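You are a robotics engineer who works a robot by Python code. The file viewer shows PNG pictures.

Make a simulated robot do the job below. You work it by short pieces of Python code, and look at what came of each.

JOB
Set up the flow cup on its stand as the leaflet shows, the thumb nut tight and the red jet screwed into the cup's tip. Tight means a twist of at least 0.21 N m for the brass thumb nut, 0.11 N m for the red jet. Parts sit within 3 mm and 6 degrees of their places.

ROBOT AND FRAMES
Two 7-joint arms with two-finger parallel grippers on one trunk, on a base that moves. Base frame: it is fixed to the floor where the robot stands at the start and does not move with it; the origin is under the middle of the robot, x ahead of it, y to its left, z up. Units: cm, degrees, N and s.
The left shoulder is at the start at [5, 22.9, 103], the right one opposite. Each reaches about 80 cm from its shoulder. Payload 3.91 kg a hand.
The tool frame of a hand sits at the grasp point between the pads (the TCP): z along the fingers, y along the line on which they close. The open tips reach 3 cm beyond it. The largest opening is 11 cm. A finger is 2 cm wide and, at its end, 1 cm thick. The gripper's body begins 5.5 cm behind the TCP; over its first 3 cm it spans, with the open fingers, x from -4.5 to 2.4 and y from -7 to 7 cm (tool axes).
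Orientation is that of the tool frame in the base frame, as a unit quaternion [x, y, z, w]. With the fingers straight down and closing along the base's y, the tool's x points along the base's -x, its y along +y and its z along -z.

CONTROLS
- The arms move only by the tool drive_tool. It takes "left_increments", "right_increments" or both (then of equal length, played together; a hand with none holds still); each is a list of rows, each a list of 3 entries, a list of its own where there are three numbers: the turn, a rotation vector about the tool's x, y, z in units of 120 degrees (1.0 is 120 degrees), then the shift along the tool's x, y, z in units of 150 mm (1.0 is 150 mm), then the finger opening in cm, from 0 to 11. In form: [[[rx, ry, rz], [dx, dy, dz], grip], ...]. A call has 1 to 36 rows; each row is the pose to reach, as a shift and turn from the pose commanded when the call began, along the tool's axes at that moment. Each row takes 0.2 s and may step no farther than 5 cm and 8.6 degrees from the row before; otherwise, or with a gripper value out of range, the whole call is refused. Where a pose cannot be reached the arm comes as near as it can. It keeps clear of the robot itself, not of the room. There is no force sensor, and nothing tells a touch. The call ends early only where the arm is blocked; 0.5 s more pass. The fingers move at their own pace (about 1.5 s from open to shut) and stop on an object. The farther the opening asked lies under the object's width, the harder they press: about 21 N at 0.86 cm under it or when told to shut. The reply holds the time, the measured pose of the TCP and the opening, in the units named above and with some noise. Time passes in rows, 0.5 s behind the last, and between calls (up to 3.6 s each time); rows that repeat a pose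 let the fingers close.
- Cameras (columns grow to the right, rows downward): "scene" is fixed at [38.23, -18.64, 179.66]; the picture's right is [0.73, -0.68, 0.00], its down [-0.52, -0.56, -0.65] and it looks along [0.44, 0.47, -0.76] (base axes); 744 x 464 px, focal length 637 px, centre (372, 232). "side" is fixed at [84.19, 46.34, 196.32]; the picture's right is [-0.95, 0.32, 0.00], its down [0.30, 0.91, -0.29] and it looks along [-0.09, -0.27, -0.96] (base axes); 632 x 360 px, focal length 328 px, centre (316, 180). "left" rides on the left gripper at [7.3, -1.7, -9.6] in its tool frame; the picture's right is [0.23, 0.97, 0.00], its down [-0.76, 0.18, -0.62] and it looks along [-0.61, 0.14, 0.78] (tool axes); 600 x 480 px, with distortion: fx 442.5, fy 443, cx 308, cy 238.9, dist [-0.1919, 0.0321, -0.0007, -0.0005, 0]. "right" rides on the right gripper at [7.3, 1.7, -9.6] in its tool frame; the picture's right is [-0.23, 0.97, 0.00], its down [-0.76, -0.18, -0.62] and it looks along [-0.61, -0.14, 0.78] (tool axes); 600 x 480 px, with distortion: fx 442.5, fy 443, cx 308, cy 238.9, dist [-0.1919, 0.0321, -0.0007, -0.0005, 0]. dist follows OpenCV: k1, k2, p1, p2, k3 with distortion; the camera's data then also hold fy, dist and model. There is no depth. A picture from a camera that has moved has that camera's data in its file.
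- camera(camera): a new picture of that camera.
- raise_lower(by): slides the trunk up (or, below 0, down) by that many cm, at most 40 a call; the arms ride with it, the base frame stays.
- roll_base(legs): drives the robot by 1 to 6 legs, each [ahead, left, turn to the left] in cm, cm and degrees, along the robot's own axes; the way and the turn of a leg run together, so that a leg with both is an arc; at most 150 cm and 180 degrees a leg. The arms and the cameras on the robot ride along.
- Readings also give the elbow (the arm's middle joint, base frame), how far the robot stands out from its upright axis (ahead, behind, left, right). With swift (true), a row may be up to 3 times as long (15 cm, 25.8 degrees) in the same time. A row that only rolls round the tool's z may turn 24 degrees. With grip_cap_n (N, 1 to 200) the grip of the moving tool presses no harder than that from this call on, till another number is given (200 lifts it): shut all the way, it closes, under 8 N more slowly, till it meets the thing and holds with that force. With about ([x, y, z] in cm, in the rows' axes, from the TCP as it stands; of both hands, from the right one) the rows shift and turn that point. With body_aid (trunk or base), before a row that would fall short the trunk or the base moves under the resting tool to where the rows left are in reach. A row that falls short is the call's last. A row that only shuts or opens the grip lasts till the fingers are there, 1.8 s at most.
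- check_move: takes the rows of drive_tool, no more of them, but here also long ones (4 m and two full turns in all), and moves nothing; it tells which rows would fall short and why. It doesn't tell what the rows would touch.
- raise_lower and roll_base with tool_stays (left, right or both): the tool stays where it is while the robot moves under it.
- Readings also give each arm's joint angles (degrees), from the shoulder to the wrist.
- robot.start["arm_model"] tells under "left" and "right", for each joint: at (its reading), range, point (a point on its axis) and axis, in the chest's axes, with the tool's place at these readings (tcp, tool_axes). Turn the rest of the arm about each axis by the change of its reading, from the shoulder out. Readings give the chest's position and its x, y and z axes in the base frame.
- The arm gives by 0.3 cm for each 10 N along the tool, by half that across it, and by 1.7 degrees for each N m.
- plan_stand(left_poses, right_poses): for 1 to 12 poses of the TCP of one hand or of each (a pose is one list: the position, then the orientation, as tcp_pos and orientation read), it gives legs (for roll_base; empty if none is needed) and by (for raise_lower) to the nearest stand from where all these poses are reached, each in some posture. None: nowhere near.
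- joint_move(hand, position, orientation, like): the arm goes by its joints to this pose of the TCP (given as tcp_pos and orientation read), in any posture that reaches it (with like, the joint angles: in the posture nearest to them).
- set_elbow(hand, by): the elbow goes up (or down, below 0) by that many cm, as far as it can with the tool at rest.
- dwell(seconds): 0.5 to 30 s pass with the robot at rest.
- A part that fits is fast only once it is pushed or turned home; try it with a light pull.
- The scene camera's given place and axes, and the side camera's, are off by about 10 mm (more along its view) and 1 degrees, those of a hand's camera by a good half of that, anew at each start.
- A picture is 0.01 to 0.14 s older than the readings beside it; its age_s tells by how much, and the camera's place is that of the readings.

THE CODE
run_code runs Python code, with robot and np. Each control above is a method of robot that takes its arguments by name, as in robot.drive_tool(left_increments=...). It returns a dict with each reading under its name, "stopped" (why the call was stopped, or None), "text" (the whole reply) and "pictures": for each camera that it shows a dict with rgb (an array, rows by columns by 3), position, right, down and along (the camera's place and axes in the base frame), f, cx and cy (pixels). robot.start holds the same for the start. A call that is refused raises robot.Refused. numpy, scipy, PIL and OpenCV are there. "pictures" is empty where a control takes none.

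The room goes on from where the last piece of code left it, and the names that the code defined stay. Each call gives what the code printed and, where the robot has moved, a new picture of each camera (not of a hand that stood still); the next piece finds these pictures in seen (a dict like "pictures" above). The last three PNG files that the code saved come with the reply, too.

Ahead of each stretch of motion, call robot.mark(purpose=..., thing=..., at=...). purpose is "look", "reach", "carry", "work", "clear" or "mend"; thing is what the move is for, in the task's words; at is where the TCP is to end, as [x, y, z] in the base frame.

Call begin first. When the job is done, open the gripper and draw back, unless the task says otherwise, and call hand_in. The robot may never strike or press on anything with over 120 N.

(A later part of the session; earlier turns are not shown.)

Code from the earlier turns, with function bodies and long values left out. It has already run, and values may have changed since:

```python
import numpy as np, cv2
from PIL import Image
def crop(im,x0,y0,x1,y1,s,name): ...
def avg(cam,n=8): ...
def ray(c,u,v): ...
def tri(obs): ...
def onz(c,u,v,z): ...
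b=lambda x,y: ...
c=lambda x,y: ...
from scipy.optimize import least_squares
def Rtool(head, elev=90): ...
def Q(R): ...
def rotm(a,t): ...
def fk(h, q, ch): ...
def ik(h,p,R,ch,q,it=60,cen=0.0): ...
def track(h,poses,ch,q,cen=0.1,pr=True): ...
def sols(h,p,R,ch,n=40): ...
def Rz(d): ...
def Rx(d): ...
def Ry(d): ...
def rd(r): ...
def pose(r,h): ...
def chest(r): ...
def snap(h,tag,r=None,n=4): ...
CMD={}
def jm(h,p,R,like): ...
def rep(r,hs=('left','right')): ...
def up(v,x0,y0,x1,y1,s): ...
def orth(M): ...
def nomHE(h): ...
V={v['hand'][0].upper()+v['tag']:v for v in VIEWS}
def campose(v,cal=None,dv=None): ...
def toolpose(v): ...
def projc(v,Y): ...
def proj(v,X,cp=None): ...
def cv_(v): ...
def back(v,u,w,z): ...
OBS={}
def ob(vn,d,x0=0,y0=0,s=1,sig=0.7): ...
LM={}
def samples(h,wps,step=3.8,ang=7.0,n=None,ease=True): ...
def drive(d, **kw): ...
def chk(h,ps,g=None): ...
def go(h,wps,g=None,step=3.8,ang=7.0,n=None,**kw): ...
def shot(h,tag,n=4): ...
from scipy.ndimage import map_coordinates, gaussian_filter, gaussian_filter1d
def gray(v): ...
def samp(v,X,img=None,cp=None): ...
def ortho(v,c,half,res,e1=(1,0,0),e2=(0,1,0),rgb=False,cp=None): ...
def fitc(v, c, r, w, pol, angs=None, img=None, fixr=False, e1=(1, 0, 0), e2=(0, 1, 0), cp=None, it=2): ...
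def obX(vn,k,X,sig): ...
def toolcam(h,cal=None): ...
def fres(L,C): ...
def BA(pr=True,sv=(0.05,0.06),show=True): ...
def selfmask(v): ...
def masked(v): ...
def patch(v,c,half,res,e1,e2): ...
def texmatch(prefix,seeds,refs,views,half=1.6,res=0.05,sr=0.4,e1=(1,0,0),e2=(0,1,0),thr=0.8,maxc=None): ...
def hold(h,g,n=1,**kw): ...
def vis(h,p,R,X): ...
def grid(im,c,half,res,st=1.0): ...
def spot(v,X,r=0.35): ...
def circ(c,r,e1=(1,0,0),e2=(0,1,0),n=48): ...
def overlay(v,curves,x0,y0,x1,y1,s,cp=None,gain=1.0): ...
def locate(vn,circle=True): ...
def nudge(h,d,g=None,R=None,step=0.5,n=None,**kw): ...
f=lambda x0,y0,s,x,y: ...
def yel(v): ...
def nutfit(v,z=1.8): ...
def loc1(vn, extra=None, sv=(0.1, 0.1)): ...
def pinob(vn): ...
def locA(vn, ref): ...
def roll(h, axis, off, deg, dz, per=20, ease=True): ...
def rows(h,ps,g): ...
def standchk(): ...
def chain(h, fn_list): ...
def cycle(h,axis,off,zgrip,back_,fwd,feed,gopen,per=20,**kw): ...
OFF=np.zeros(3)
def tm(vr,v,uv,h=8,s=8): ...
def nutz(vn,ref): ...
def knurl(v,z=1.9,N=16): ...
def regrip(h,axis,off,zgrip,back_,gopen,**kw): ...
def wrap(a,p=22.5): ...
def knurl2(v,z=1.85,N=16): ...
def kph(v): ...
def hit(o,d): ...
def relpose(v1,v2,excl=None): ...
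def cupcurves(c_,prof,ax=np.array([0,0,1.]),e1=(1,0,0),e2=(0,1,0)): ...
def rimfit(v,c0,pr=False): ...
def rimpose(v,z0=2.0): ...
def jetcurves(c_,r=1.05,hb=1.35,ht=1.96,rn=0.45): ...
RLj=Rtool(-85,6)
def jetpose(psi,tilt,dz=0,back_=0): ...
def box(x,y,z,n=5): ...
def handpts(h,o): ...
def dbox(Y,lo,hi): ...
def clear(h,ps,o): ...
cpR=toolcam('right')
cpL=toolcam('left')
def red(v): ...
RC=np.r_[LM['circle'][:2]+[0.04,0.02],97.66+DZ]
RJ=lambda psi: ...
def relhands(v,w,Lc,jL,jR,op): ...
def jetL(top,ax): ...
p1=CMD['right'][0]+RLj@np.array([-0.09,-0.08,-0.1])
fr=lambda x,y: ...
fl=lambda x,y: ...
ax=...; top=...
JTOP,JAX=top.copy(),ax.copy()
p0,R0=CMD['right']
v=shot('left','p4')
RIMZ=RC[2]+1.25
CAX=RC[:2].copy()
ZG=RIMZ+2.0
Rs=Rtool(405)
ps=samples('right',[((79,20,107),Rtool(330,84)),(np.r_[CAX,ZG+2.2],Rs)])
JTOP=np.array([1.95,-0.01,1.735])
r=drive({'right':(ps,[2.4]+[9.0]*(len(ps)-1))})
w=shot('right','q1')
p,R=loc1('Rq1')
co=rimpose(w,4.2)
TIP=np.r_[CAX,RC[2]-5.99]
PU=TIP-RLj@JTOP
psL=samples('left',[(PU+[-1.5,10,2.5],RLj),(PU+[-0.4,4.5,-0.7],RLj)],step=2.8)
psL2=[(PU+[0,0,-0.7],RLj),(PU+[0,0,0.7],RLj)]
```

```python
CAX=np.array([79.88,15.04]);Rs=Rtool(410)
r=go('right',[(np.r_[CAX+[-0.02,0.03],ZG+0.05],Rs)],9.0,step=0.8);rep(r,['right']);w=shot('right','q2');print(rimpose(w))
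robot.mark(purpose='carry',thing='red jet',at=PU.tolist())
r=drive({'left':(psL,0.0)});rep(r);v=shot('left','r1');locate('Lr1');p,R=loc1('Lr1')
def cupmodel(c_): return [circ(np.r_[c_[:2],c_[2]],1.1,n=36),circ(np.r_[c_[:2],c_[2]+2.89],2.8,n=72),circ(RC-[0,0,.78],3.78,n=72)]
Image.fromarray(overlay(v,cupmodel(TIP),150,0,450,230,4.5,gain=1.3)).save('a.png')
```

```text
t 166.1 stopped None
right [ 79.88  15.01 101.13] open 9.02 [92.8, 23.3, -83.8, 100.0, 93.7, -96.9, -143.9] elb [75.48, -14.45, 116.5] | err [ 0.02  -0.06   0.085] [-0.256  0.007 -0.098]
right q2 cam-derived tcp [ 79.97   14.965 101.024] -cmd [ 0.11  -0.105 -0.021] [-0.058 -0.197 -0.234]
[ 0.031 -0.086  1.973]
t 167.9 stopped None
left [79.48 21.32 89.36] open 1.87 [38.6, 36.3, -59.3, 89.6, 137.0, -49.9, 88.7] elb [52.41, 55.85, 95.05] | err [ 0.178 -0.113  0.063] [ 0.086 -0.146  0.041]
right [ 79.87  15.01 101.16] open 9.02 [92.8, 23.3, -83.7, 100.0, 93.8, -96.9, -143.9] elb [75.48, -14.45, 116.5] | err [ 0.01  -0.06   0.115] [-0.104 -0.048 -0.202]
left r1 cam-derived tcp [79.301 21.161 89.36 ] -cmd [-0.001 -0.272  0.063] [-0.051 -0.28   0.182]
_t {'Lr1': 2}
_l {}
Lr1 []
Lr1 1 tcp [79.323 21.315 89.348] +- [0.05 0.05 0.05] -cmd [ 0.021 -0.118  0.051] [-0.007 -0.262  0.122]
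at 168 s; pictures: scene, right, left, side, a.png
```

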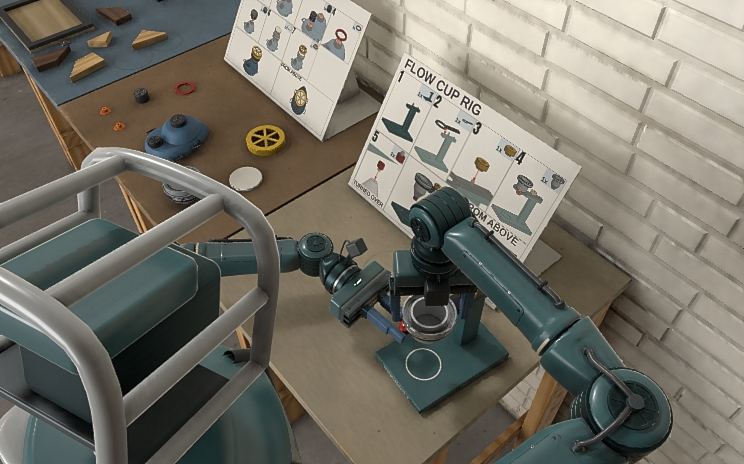

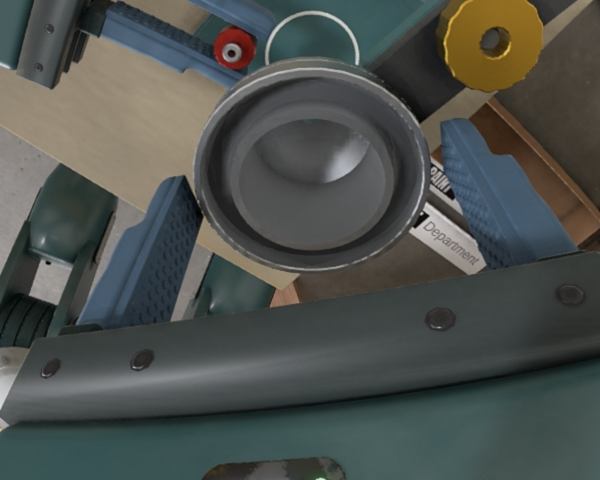

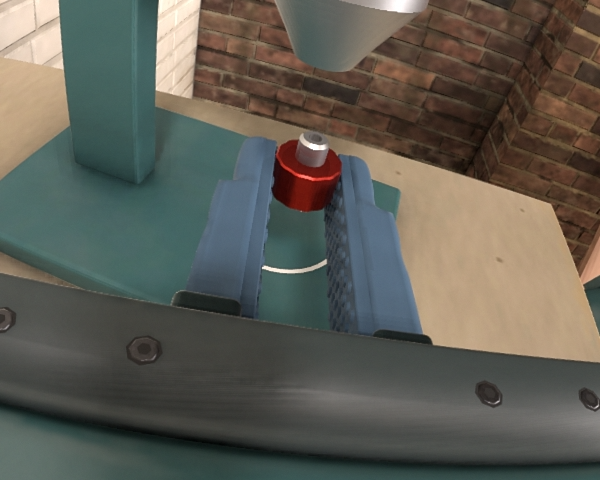

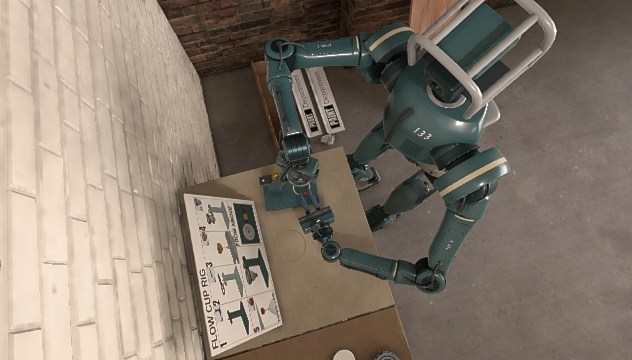

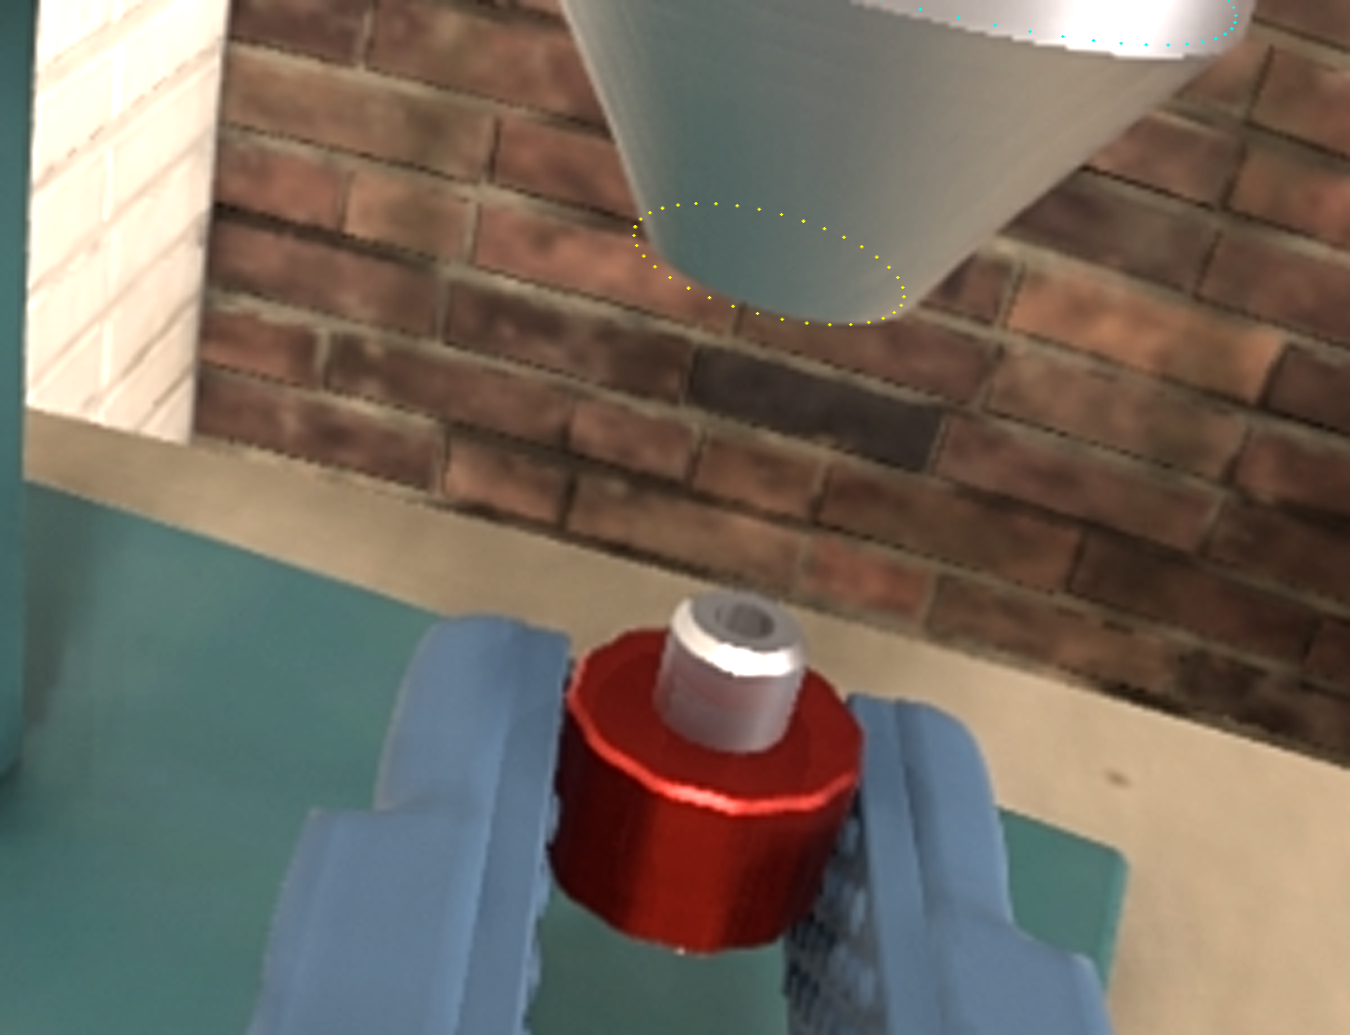

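```python
w=shot('right','q3');v=V['Lr1']
def conefit(v,c0,H=2.89,r0=1.1,r1=2.8,free=False,show=None):
    # outline of the cup's cone in the left tool frame; axis taken from the tool's lean
    _,Rt=toolpose(v);up_=Rt.T@np.array([0,0,1.]);o=cpL[0];c_=np.array(c0,float);I3=[gaussian_filter(v['rgb'][...,j].astype(np.float32),0.6) for j in range(3)]
    def model(x):
        c_=x[:3];Hh=x[3] if free else H;d=o-c_;hz=d@up_;e1=d-hz*up_;D=np.linalg.norm(e1);e1/=D;e2=np.cross(up_,e1)
        a0=np.arccos(np.clip((r0+(r1-r0)*hz/Hh)/D,-1,1));P_=lambda a,t:c_+up_*Hh*t+(r0+(r1-r0)*t)*(np.cos(a)*e1+np.sin(a)*e2)
        cs=[np.array([P_(a,0) for a in np.linspace(-a0+.15,a0-.15,24)]),np.array([P_(a0,t) for t in np.linspace(.08,.92,24)]),np.array([P_(-a0,t) for t in np.linspace(.08,.92,24)]),np.array([P_(a,1) for a in np.linspace(-1.0,1.0,24)])]
        return [proj(v,X,cpL) for X in cs]
    x=np.r_[c_,H]
    for wd in(7,4,2.5):
        U=model(x);Nn=[(lambda g:np.c_[-g[:,1],g[:,0]]/np.linalg.norm(g,axis=1)[:,None])(np.gradient(u,axis=0)) for u in U];U=np.vstack(U);Nn=np.vstack(Nn);t=np.linspace(-wd,wd,41);G=U[:,None]+Nn[:,None]*t[None,:,None]
        g=np.sqrt(sum(np.gradient(map_coordinates(I,[G[...,1],G[...,0]],order=3,mode='nearest'),axis=1)**2 for I in I3));j=g.argmax(1);ok=(j>1)&(j<39)&(U[:,1]>wd+1);E=U+Nn*t[j][:,None]
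        s=least_squares(lambda x:np.r_[((np.vstack(model(x))-E)*Nn).sum(1)[ok],(x[3]-H)*3],x,loss='cauchy',f_scale=0.4);x=s.x
    if show:
        im=np.clip(up(v,170,0,450,200,5)*1.3,0,255).astype(np.uint8)
        for u in np.vstack(model(x)):cv2.circle(im,tuple(((u+.5-[170,0])*5).astype(int)),2,(255,255,0),-1)
        Image.fromarray(im).save(show)
    return x.round(3),int(ok.sum()),round(float(np.median(abs(s.fun))),2)
def spots(vn,ks=('s5','s9','s10')):
    for k in ks:
        X0=LM[k] if k in LM else back(V['Rn6'],*OBS[k]['Rn6'][:2],LM['dot'][2])
        uv=proj(V[vn],X0)
        if not(8<uv[0]<592 and 8<uv[1]<330):continue
        X=spot(V[vn],X0)
        if X is not None and np.linalg.norm(X-X0)<0.45:
            LM[k]=X0;obX(vn,k,X,0.6);print(k,(X-X0).round(2),end=' ')
    try:
        c_,_,m,n=fitc(V[vn],LM['circle'],2.89,0.4,2,img=gray(V[vn]),fixr=True,angs=np.arange(70,125,2.5));print('circle',c_-LM['circle'],m,n)
    except Exception as e:print(e)
spots('Lr1');p,R=loc1('Lr1');print('predicted',R.T@(TIP-p),conefit(v,R.T@(TIP-p)),conefit(v,R.T@(TIP-p),free=True))
r=go('left',[(PU+[-0.02,0.1,-0.68],RLj)],0.0,step=1.3);rep(r,['left']);v=shot('left','r2');spots('Lr2');p,R=loc1('Lr2')
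print('predicted',R.T@(TIP-p),conefit(v,R.T@(TIP-p),show='a.png'),conefit(v,R.T@(TIP-p),free=True));print('jet top',JTOP,JAX)
```

```text
right q3 cam-derived tcp [ 79.951  14.978 101.052] -cmd [ 0.091 -0.092  0.007] [-0.049 -0.207 -0.241]
s5 [ 0.01 -0.    0.  ] s9 [ 0.01  0.08 -0.  ] circle [-0.029 -0.022  0.   ] 0.0016717093286171547 18
Lr1 3 tcp [79.325 21.316 89.353] +- [0.05 0.05 0.05] -cmd [ 0.024 -0.116  0.056] [-0.018 -0.252  0.142]
predicted [3.046 0.003 6.046] (array([2.93 , 0.146, 6.527, 2.89 ]), 70, 0.24) (array([2.985, 0.13 , 6.368, 2.852]), 70, 0.13)
t 169.3 stopped None
left [79.64 17.03 89.2 ] open 1.87 [40.9, 31.9, -63.4, 90.0, 135.2, -44.3, 90.7] elb [54.22, 54.46, 94.62] | err [-0.042 -0.003 -0.117] [-0.028 -0.145 -0.073]
left r2 cam-derived tcp [79.508 16.971 89.267] -cmd [-0.173 -0.062 -0.05 ] [-0.002 -0.006 -0.031]
s5 [-0.09 -0.14 -0.  ] s9 [-0.15 -0.11 -0.  ] circle [-0.894  0.737  0.   ] 0.010786315168452631 5
Lr2 2 tcp [79.574 17.036 89.22 ] +- [0.05 0.05 0.05] -cmd [-0.107  0.004 -0.097] [ 0.023 -0.013 -0.016]
predicted [ 2.735 -0.129  1.766] (array([ 2.616, -0.118,  2.135,  2.89 ]), 94, 0.28) (array([ 2.71 , -0.142,  1.961,  2.837]), 92, 0.25)
jet top [ 1.95  -0.01   1.735] [ 0.994 -0.002 -0.107]
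at 169 s; pictures: scene, left, side, a.png
```

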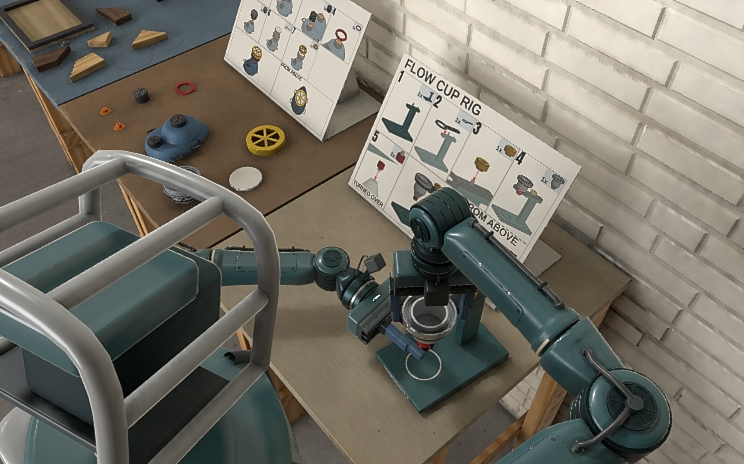

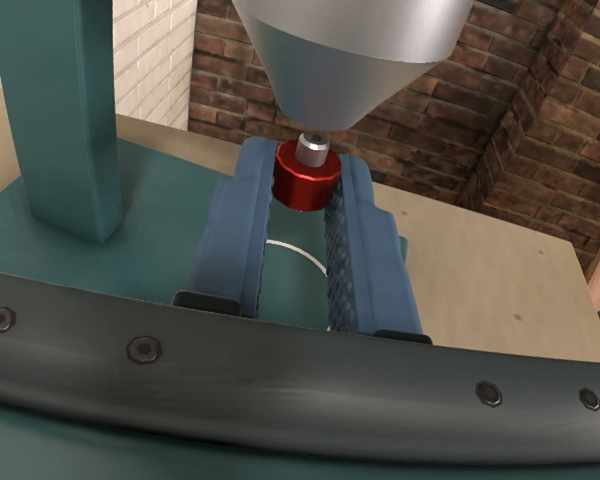

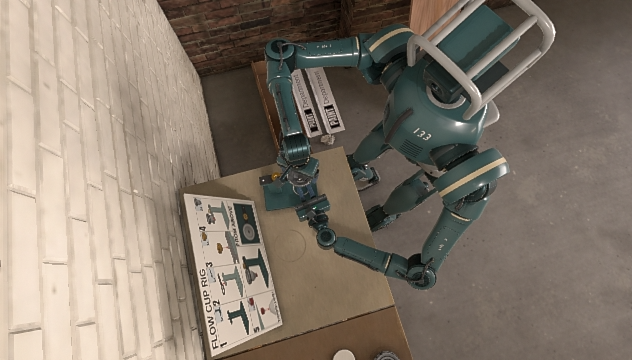

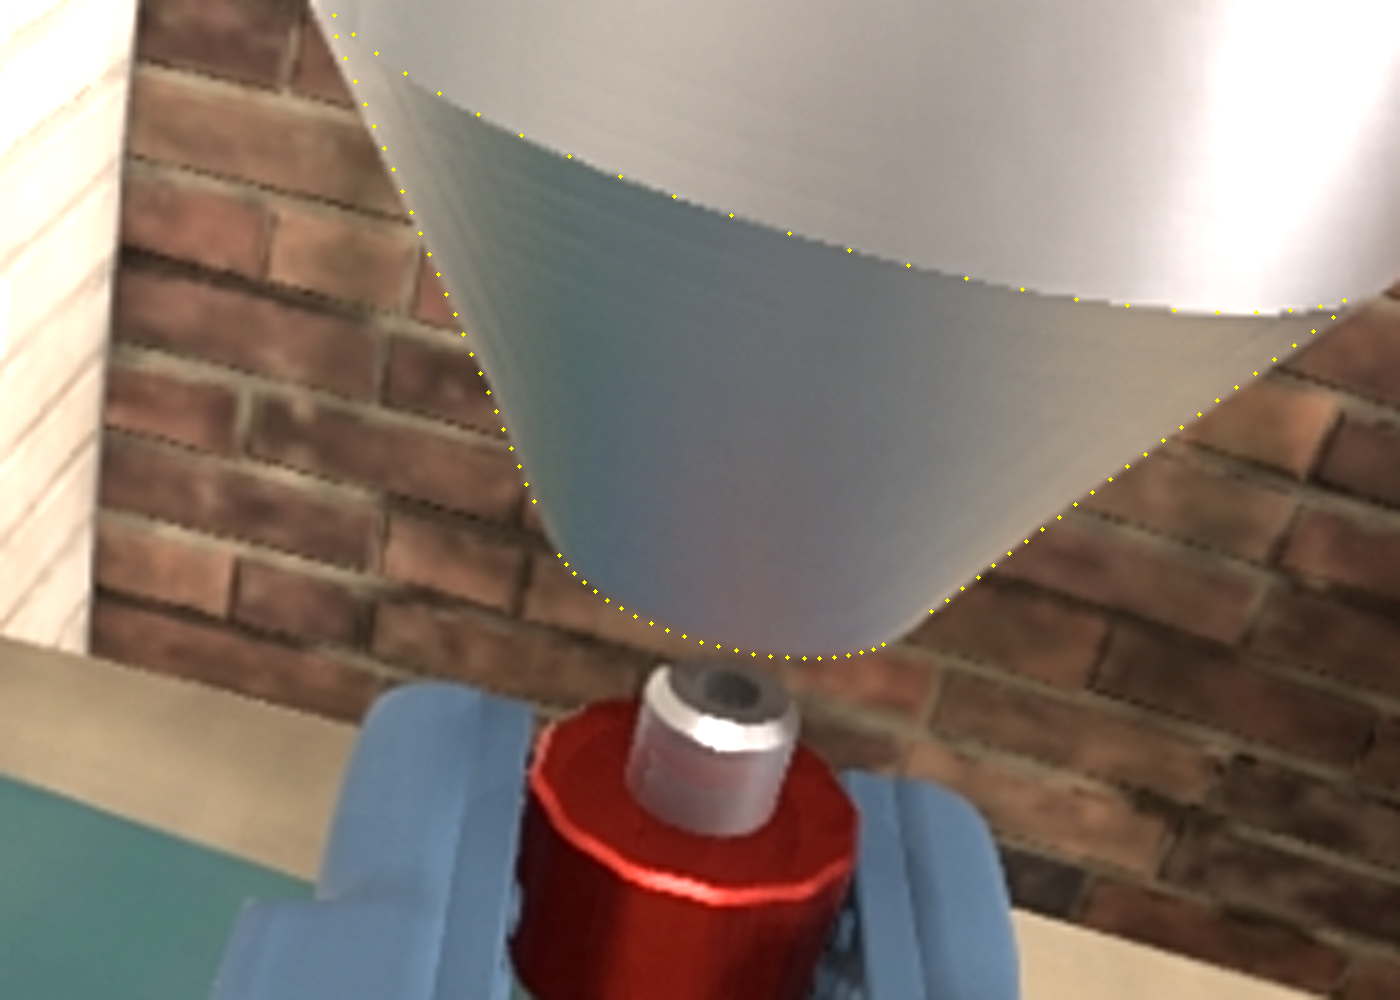

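```python
w=V['Rq3'];pR,RR=toolpose(w);co=rimpose(w);upR=RR.T@np.array([0,0,1.]);tipR=co-7.24*upR;print('rim',co)
uv0=np.array([231.5,53.5]);o=cpR[0]
def rayT(cp,uv):
    q=dict(w);q.update(position=cp[0],right=cp[1][:,0],down=cp[1][:,1],along=cp[1][:,2]);return ray(q,*uv)
o,d=rayT(cpR,uv0);c0=o+d*((tipR[2]+0.65-o[2])/d[2]);a=fitc(w,c0,0.19,0.14,1,cp=cpR);print(a);uv=proj(w,a[0],cpR);o,d=rayT(cpR,uv)
pL,RL=toolpose(V['Lr1']);tipL=conefit(V['Lr1'],[3,0.13,6.4],free=True)[0][:3]
# tip on the left camera's ray (scale k), jet on the right camera's ray (range t)
A=np.column_stack([RL@(tipL-cpL[0]),RR@d]);b_=RR@(tipR-o)+RL@(JTOP-cpL[0]);x=np.linalg.lstsq(A,b_,rcond=None)[0];print('scale',x,'miss',A@x-b_)
K=x[0];print('tip at r1',cpL[0]+K*(tipL-cpL[0]))
t2=conefit(V['Lr2'],[2.7,-0.14,1.96],free=True)[0][:3];t2=cpL[0]+K*(t2-cpL[0]);print('tip now',t2,'offset in world',RLj@(t2-JTOP))
Image.fromarray(overlay(w,[circ(a[0],0.36,n=20),circ(co,2.8,n=60),circ(co,2.5,n=60)],190,10,400,260,4.5,cp=cpR)).save('a.png')
```

```text
rim [-0.012 -0.088  2.025]
(array([ 3.182, -3.192,  9.915]), np.float64(0.18153636784827024), np.float64(0.004936015547889444), np.int64(72))
scale [ 0.982 21.871] miss [ 0.006  0.001 -0.002]
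tip at r1 [3.061 0.102 6.086]
tip now [ 2.795 -0.166  1.745] offset in world [ 0.164 -0.084  0.839]
at 169 s; pictures: a.png
```

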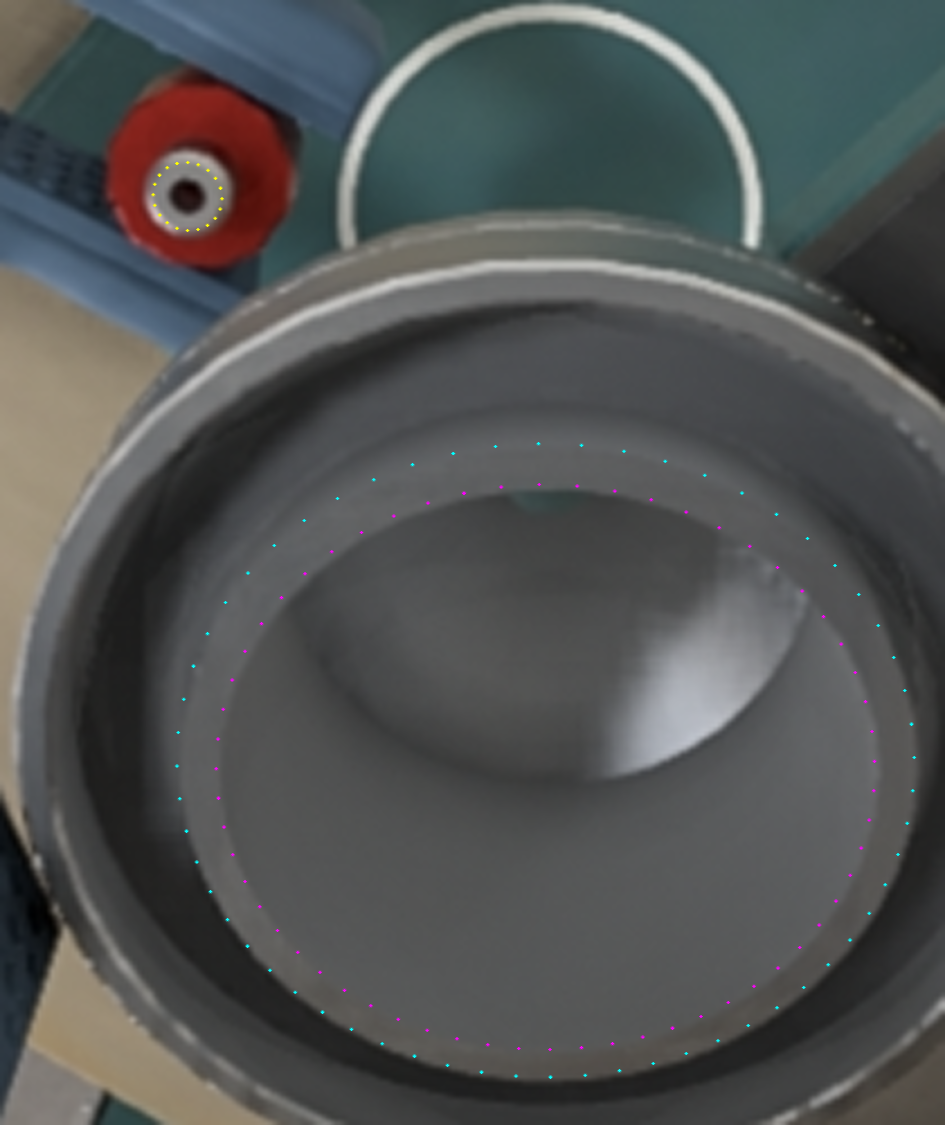

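```python
def tipoff(v,c0):
    a=conefit(v,c0,H=2.84,free=True);t=cpL[0]+K*(a[0][:3]-cpL[0]);print('tip',t,a[1:],'tip-jet in world',RLj@(t-JTOP));return RLj@(t-JTOP)
r=nudge('left',[0.15,-0.08,0.62],g=0.0,n=3);rep(r,['left']);v=shot('left','r3');off=tipoff(v,[2.1,0,2.0])
Image.fromarray(np.clip(up(v,240,90,390,220,8)*1.3,0,255).astype(np.uint8)).save('a.png')
```

```text
t 170.1 stopped None
left [79.69 16.98 90.  ] open 1.87 [41.7, 32.1, -63.5, 90.5, 135.1, -44.0, 91.8] elb [54.26, 54.33, 94.72] | err [-0.142  0.027  0.063] [-0.022 -0.151  0.046]
left r3 cam-derived tcp [79.671 16.921 89.944] -cmd [-0.16  -0.032  0.007] [-0.07  -0.198  0.005]
tip [2.103 0.048 1.731] (92, 0.23) tip-jet in world [-0.057 -0.017  0.152]
at 170 s; pictures: scene, left, side, a.png
```

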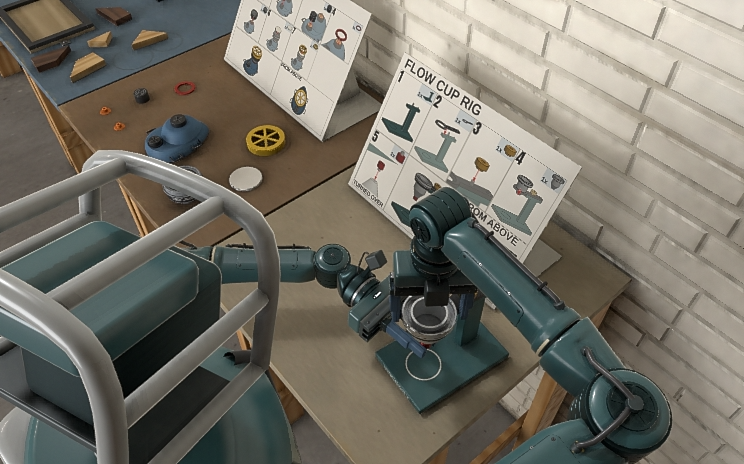

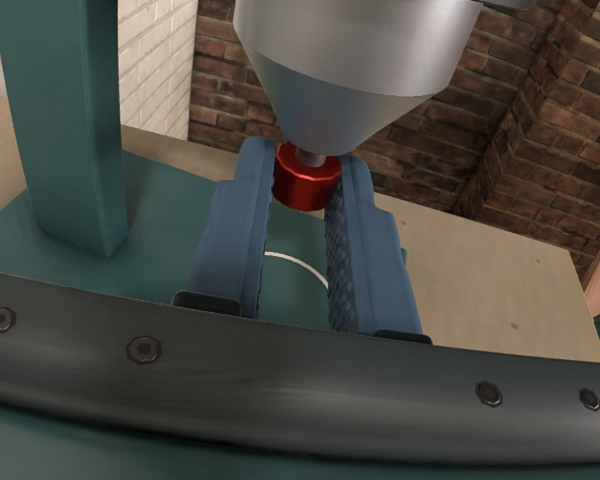

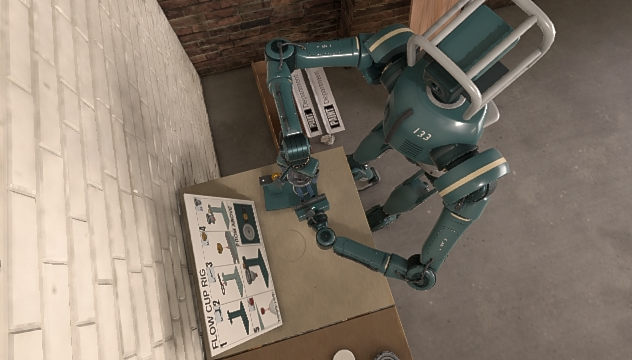

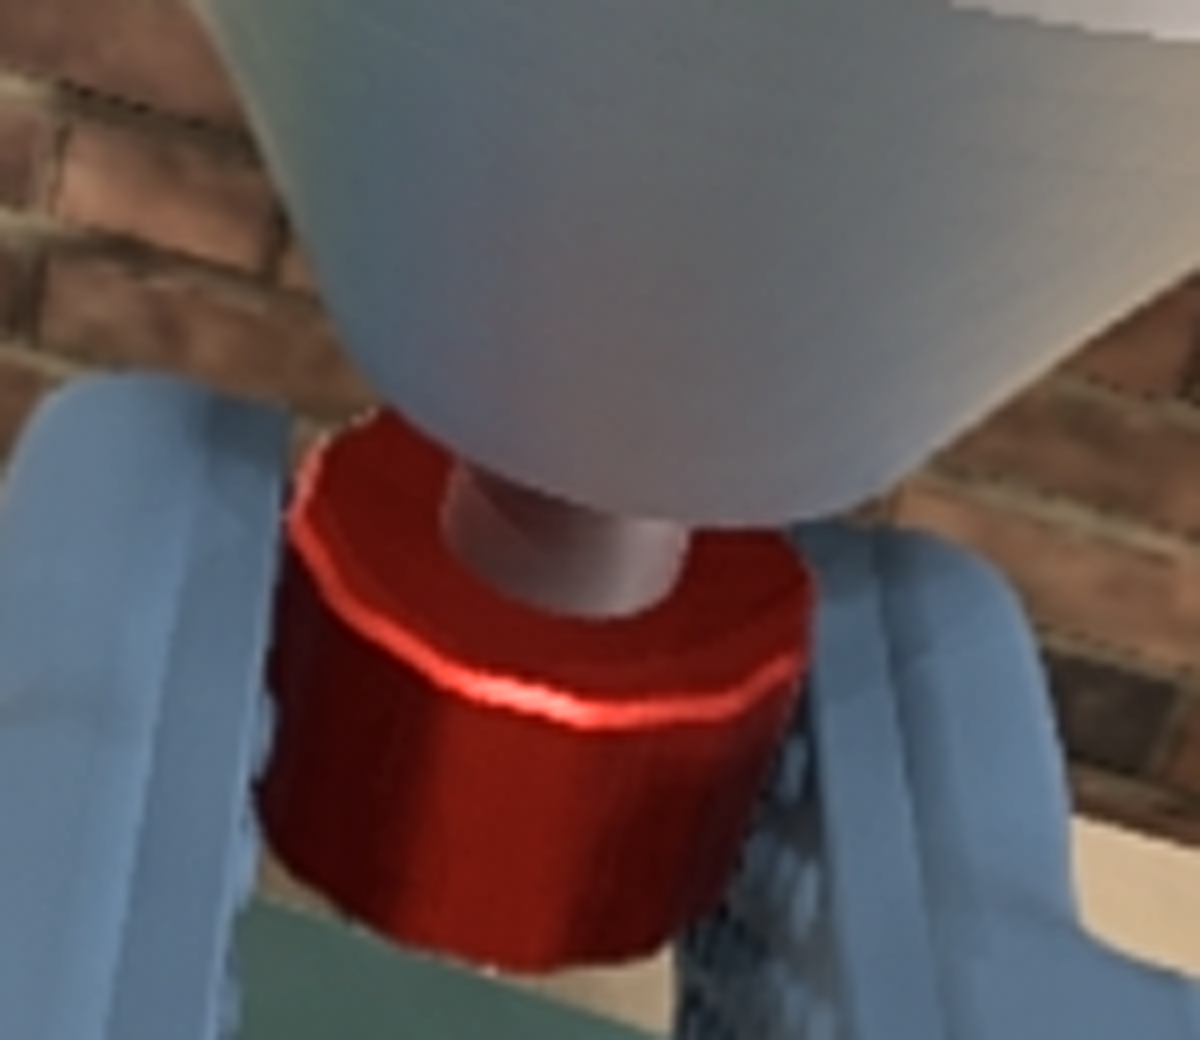

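```python
robot.mark(purpose='work',thing='red jet',at=(CMD['left'][0]+[0,0,0.85]).tolist())
r=nudge('left',[-0.04,-0.01,0.5],g=0.0,n=4);rep(r);v=shot('left','r4');off=tipoff(v,[1.6,0,1.9]);w=shot('right','q4');print(rimpose(V['Rq3']),rimpose(w))
print('cup in R picture moved',tm(V['Rq3'],w,(312,66),10,8),'nut',tm(V['Rq3'],w,(493,40),14,8))
print('jet in L picture',tm(V['Lr3'],v,(303,195),14,6))
Image.fromarray(np.clip(up(v,240,90,390,220,8)*1.3,0,255).astype(np.uint8)).save('a.png')
```

```text
t 171.1 stopped None
left [79.66 16.98 90.37] open 1.84 [42.1, 32.2, -63.5, 90.9, 135.0, -44.0, 92.4] elb [54.55, 54.38, 94.89] | err [-0.132  0.037 -0.067] [ 0.034 -0.202 -0.017]
right [ 79.85  14.99 101.1 ] open 9.02 [93.0, 23.3, -83.6, 99.9, 94.0, -97.1, -143.9] elb [75.88, -14.65, 116.35] | err [-0.01  -0.08   0.055] [-0.104 -0.048 -0.202]
left r4 cam-derived tcp [79.601 16.867 90.341] -cmd [-0.19  -0.076 -0.096] [-0.035 -0.086 -0.085]
tip [ 1.719 -0.008  1.707] (93, 0.22) tip-jet in world [-0.006  0.052 -0.226]
right q4 cam-derived tcp [ 79.93   14.942 100.991] -cmd [ 0.07  -0.128 -0.054] [-0.035 -0.208 -0.257]
[-0.012 -0.088  2.025] [ 0.005 -0.091  1.979]
cup in R picture moved (array([312.095,  65.724]), np.float32(0.9711445)) nut (array([493.67 ,  39.199]), np.float32(0.9891894))
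jet in L picture (array([302.147, 193.456]), np.float32(0.9610384))
at 171 s; pictures: scene, left, side, a.png
```

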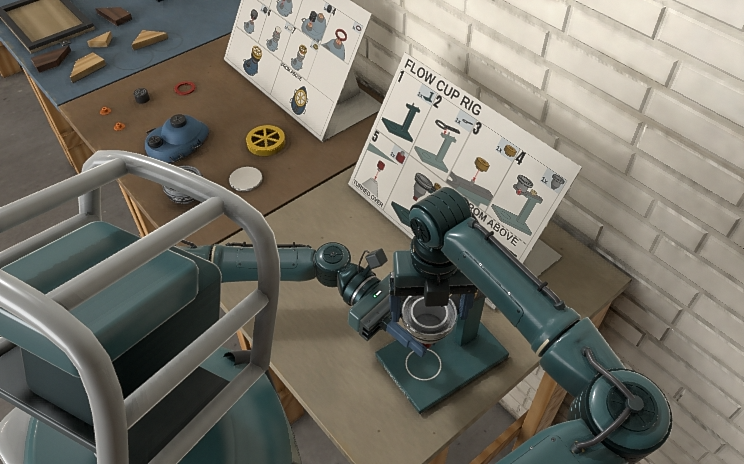

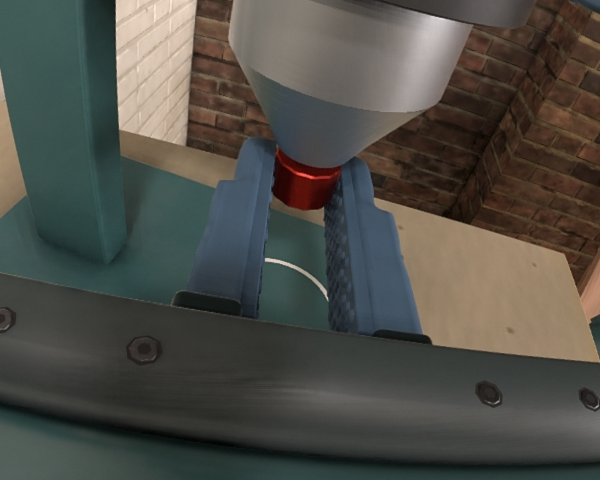

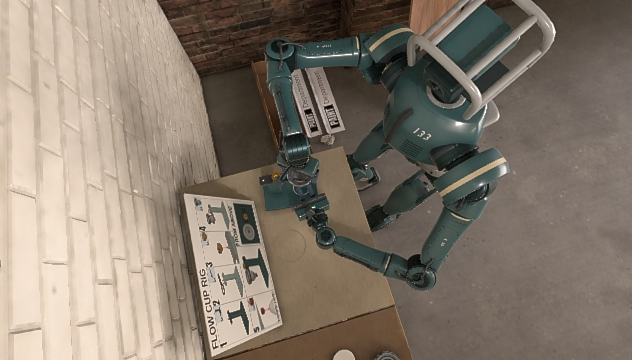

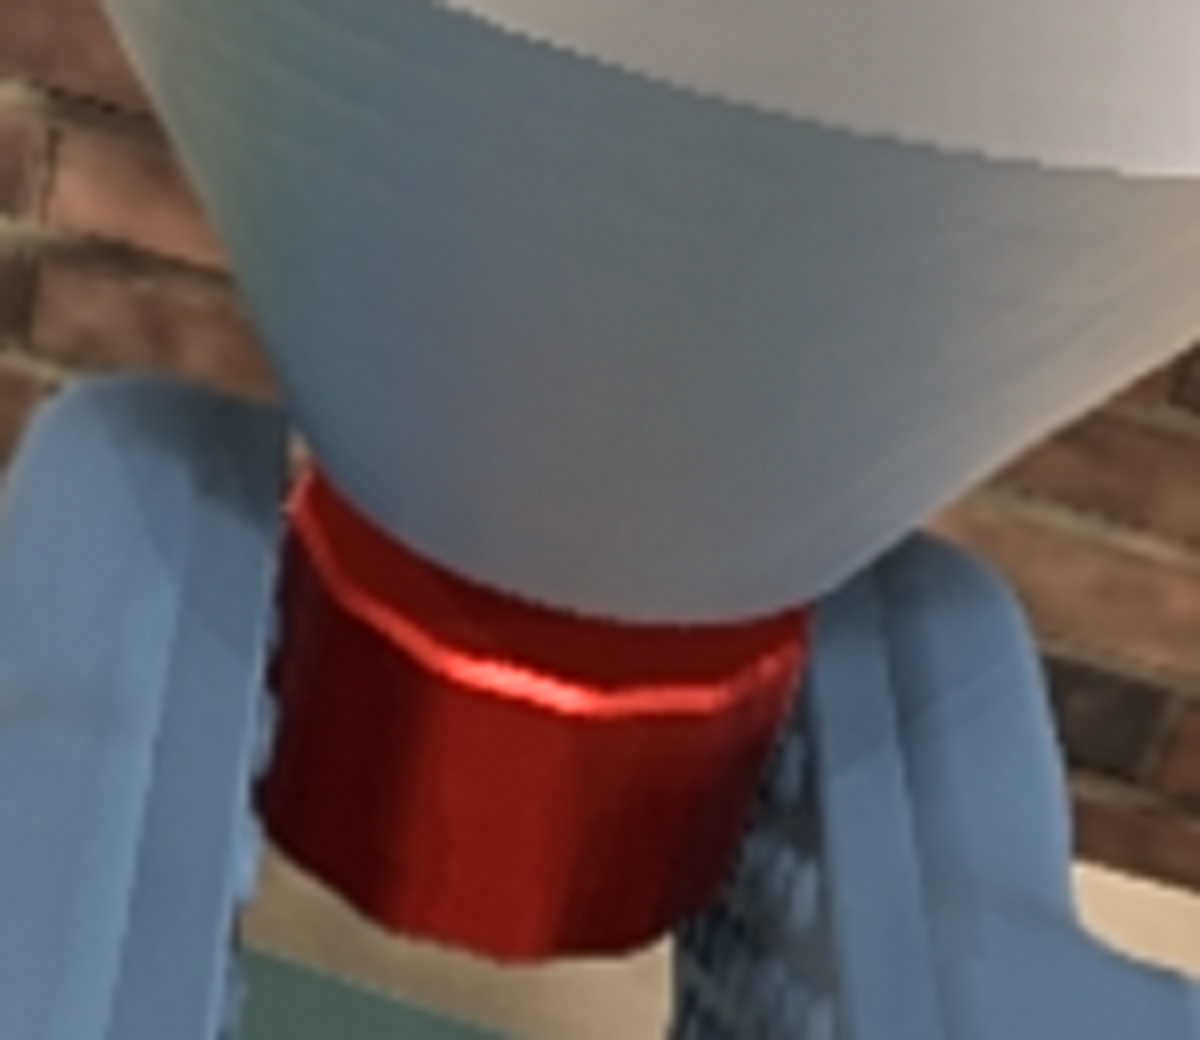

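```python
pR1=CMD['right'][0]+CMD['right'][1]@np.array([0,-0.06,0]);pL1=CMD['left'][0]+[0,0,0.2]
r=drive({'right':([(pR1,Rs)]*5,0.0),'left':([CMD['left']]*3+[(pL1,RLj)]*2,0.0)});rep(r);v=shot('left','r5');off=tipoff(v,[1.6,0,1.9]);w=shot('right','q5');print(rimpose(w))
print('jet in L picture',tm(V['Lr3'],v,(303,195),14,6))
Image.fromarray(np.clip(np.hstack([up(V[n],255,130,365,220,7) for n in('Lr4','Lr5')])*1.3,0,255).astype(np.uint8)).save('a.png')
```

```text
t 172.8 stopped None
left [79.72 16.88 90.39] open 1.84 [42.3, 32.4, -63.6, 91.2, 134.8, -43.8, 92.7] elb [54.47, 54.29, 95.0] | err [-0.072 -0.063 -0.247] [ 0.148 -0.191 -0.131]
right [ 79.83  15.16 101.18] open 8.13 [93.1, 23.4, -83.5, 100.2, 93.9, -97.1, -143.6] elb [75.79, -14.46, 116.39] | err [0.016 0.051 0.135] [-0.007 -0.256 -0.202]
left r5 cam-derived tcp [79.743 16.951 90.482] -cmd [-0.049  0.008 -0.155] [ 0.197 -0.249 -0.097]
tip [1.721 0.009 1.715] (93, 0.35) tip-jet in world [-0.022  0.042 -0.225]
right q5 cam-derived tcp [ 79.968  14.888 101.076] -cmd [ 0.154 -0.221  0.031] [ 0.142 -0.22  -0.316]
[-0.027 -0.031  2.016]
jet in L picture (array([302.108, 193.389]), np.float32(0.9613621))
at 173 s; pictures: scene, right, side, a.png
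```

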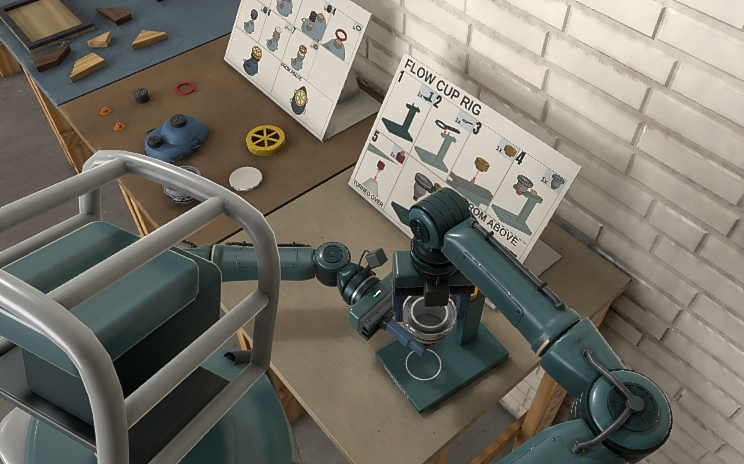

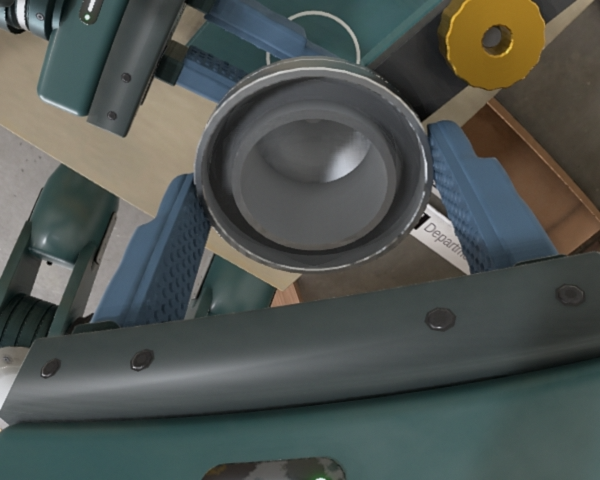

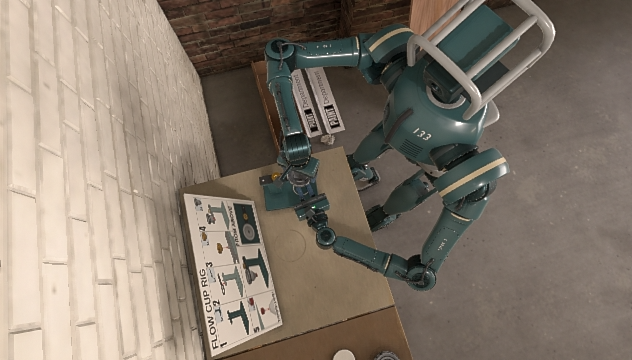

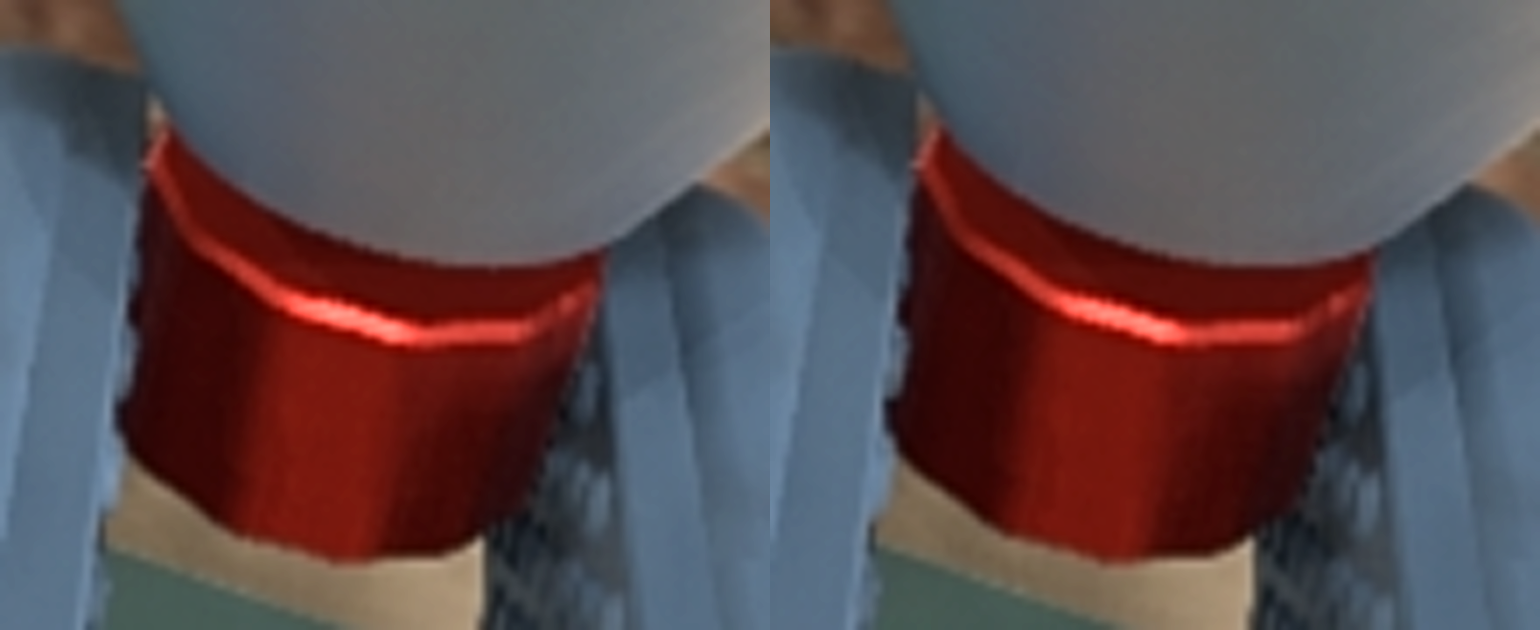

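```python
from PIL import Image
v=shot('left','s0');print(tipoff(v,[1.7,0,1.9]))
Image.fromarray(v['rgb']).save('a.png')
Image.fromarray(up(v,200,40,420,260,4)).save('b.png')
w=shot('right','s0');Image.fromarray(w['rgb']).save('c.png')
```

```text
left s0 cam-derived tcp [79.743 16.951 90.482] -cmd [-0.049  0.008 -0.155] [ 0.197 -0.249 -0.097]
tip [1.722 0.008 1.713] (93, 0.36) tip-jet in world [-0.022  0.044 -0.224]
[-0.022  0.044 -0.224]
right s0 cam-derived tcp [ 79.968  14.888 101.076] -cmd [ 0.154 -0.221  0.031] [ 0.142 -0.22  -0.316]
at 173 s; pictures: a.png, b.png, c.png
```

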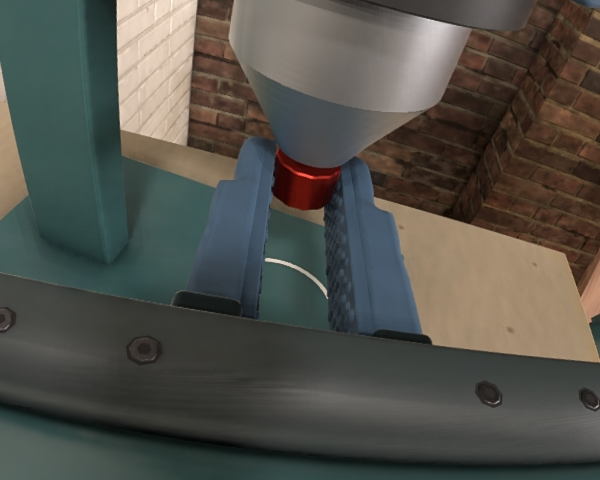

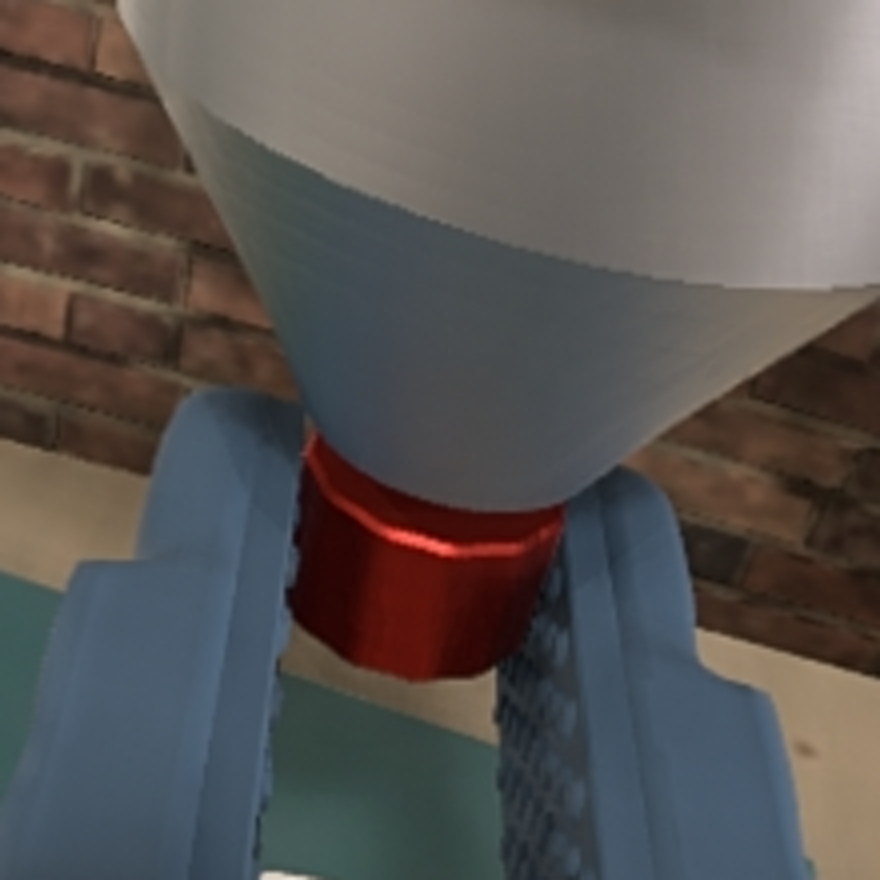

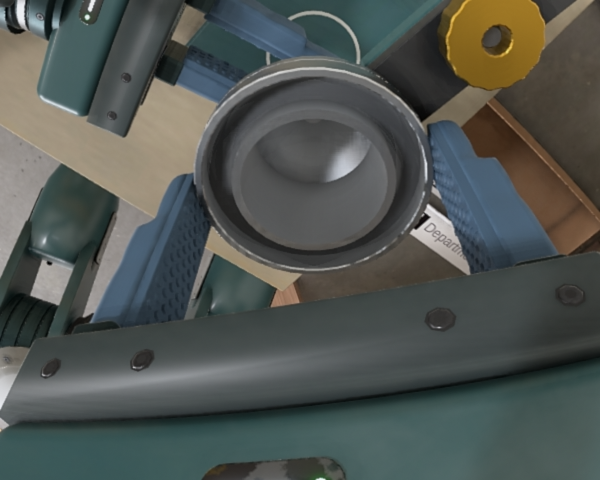

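```python
def screw(deg,feed,per=20,**kw):
    ps=roll('right',CAX,OFF,deg,0,per=per);n=len(ps);p,R=CMD['left']
    v=np.ones(n)
    if n>=3: v[0]=v[-1]=.5
    s=np.cumsum(v)/v.sum()
    pl=[(p+np.array([0,0,feed*t]),R) for t in s]
    return drive({'right':(ps,0.0),'left':(pl,0.0)},**kw)
ps=roll('right',CAX,OFF,310,0);print(clear('right',ps,8.13));print(chk('right',ps,0.0))
```

```text
{'leaflet': 18.3, 'head': 0.3, 'nut': 0.6, 'column': 2.0, 'plate': 14.7, 'table': 16.2, 'cup': 0.0}
every row is in reach
at 173 s; pictures: scene, side
```

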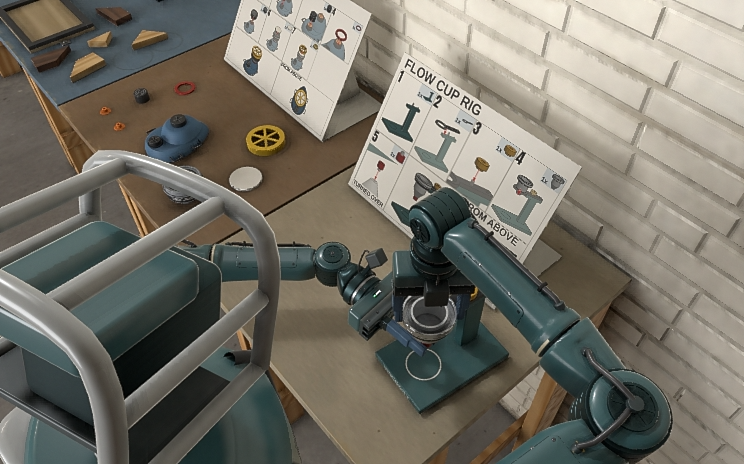

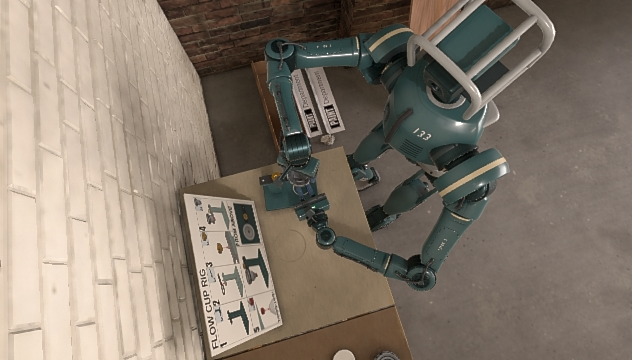

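```python
robot.mark(purpose='work',thing='red jet',at=[79.88,15.04,101.0])
r=screw(160,0.04);rep(r)
v=shot('left','s1');tipoff(v,[1.7,0,1.9]);w=shot('right','s1');print(rimpose(w))
Image.fromarray(np.hstack([up(V['Ls0'],240,110,380,230,5),up(v,240,110,380,230,5)])).save('b.png')
```

```text
t 175.5 stopped None
left [79.72 16.9  90.52] open 1.77 [42.5, 32.6, -63.6, 91.6, 134.8, -43.7, 93.4] elb [54.74, 54.39, 94.99] | err [-0.072 -0.043 -0.157] [ 0.253  0.036 -0.005]
right [ 79.91  15.14 101.21] open 8.13 [97.2, 23.3, -88.0, 99.6, 97.4, -93.9, 16.0] elb [75.41, -14.39, 117.98] | err [0.03  0.1   0.165] [-0.225  0.122 -0.363]
left s1 cam-derived tcp [79.511 16.868 90.63 ] -cmd [-0.281 -0.074 -0.047] [ 0.114  0.077 -0.067]
tip [ 1.619 -0.019  1.826] (93, 0.22) tip-jet in world [ 0.014 -0.054 -0.338]
right s1 cam-derived tcp [ 79.969  15.051 101.141] -cmd [0.089 0.011 0.096] [-0.306  0.213 -0.369]
[-0.024  0.002  1.944]
at 176 s; pictures: scene, right, side, b.png
```

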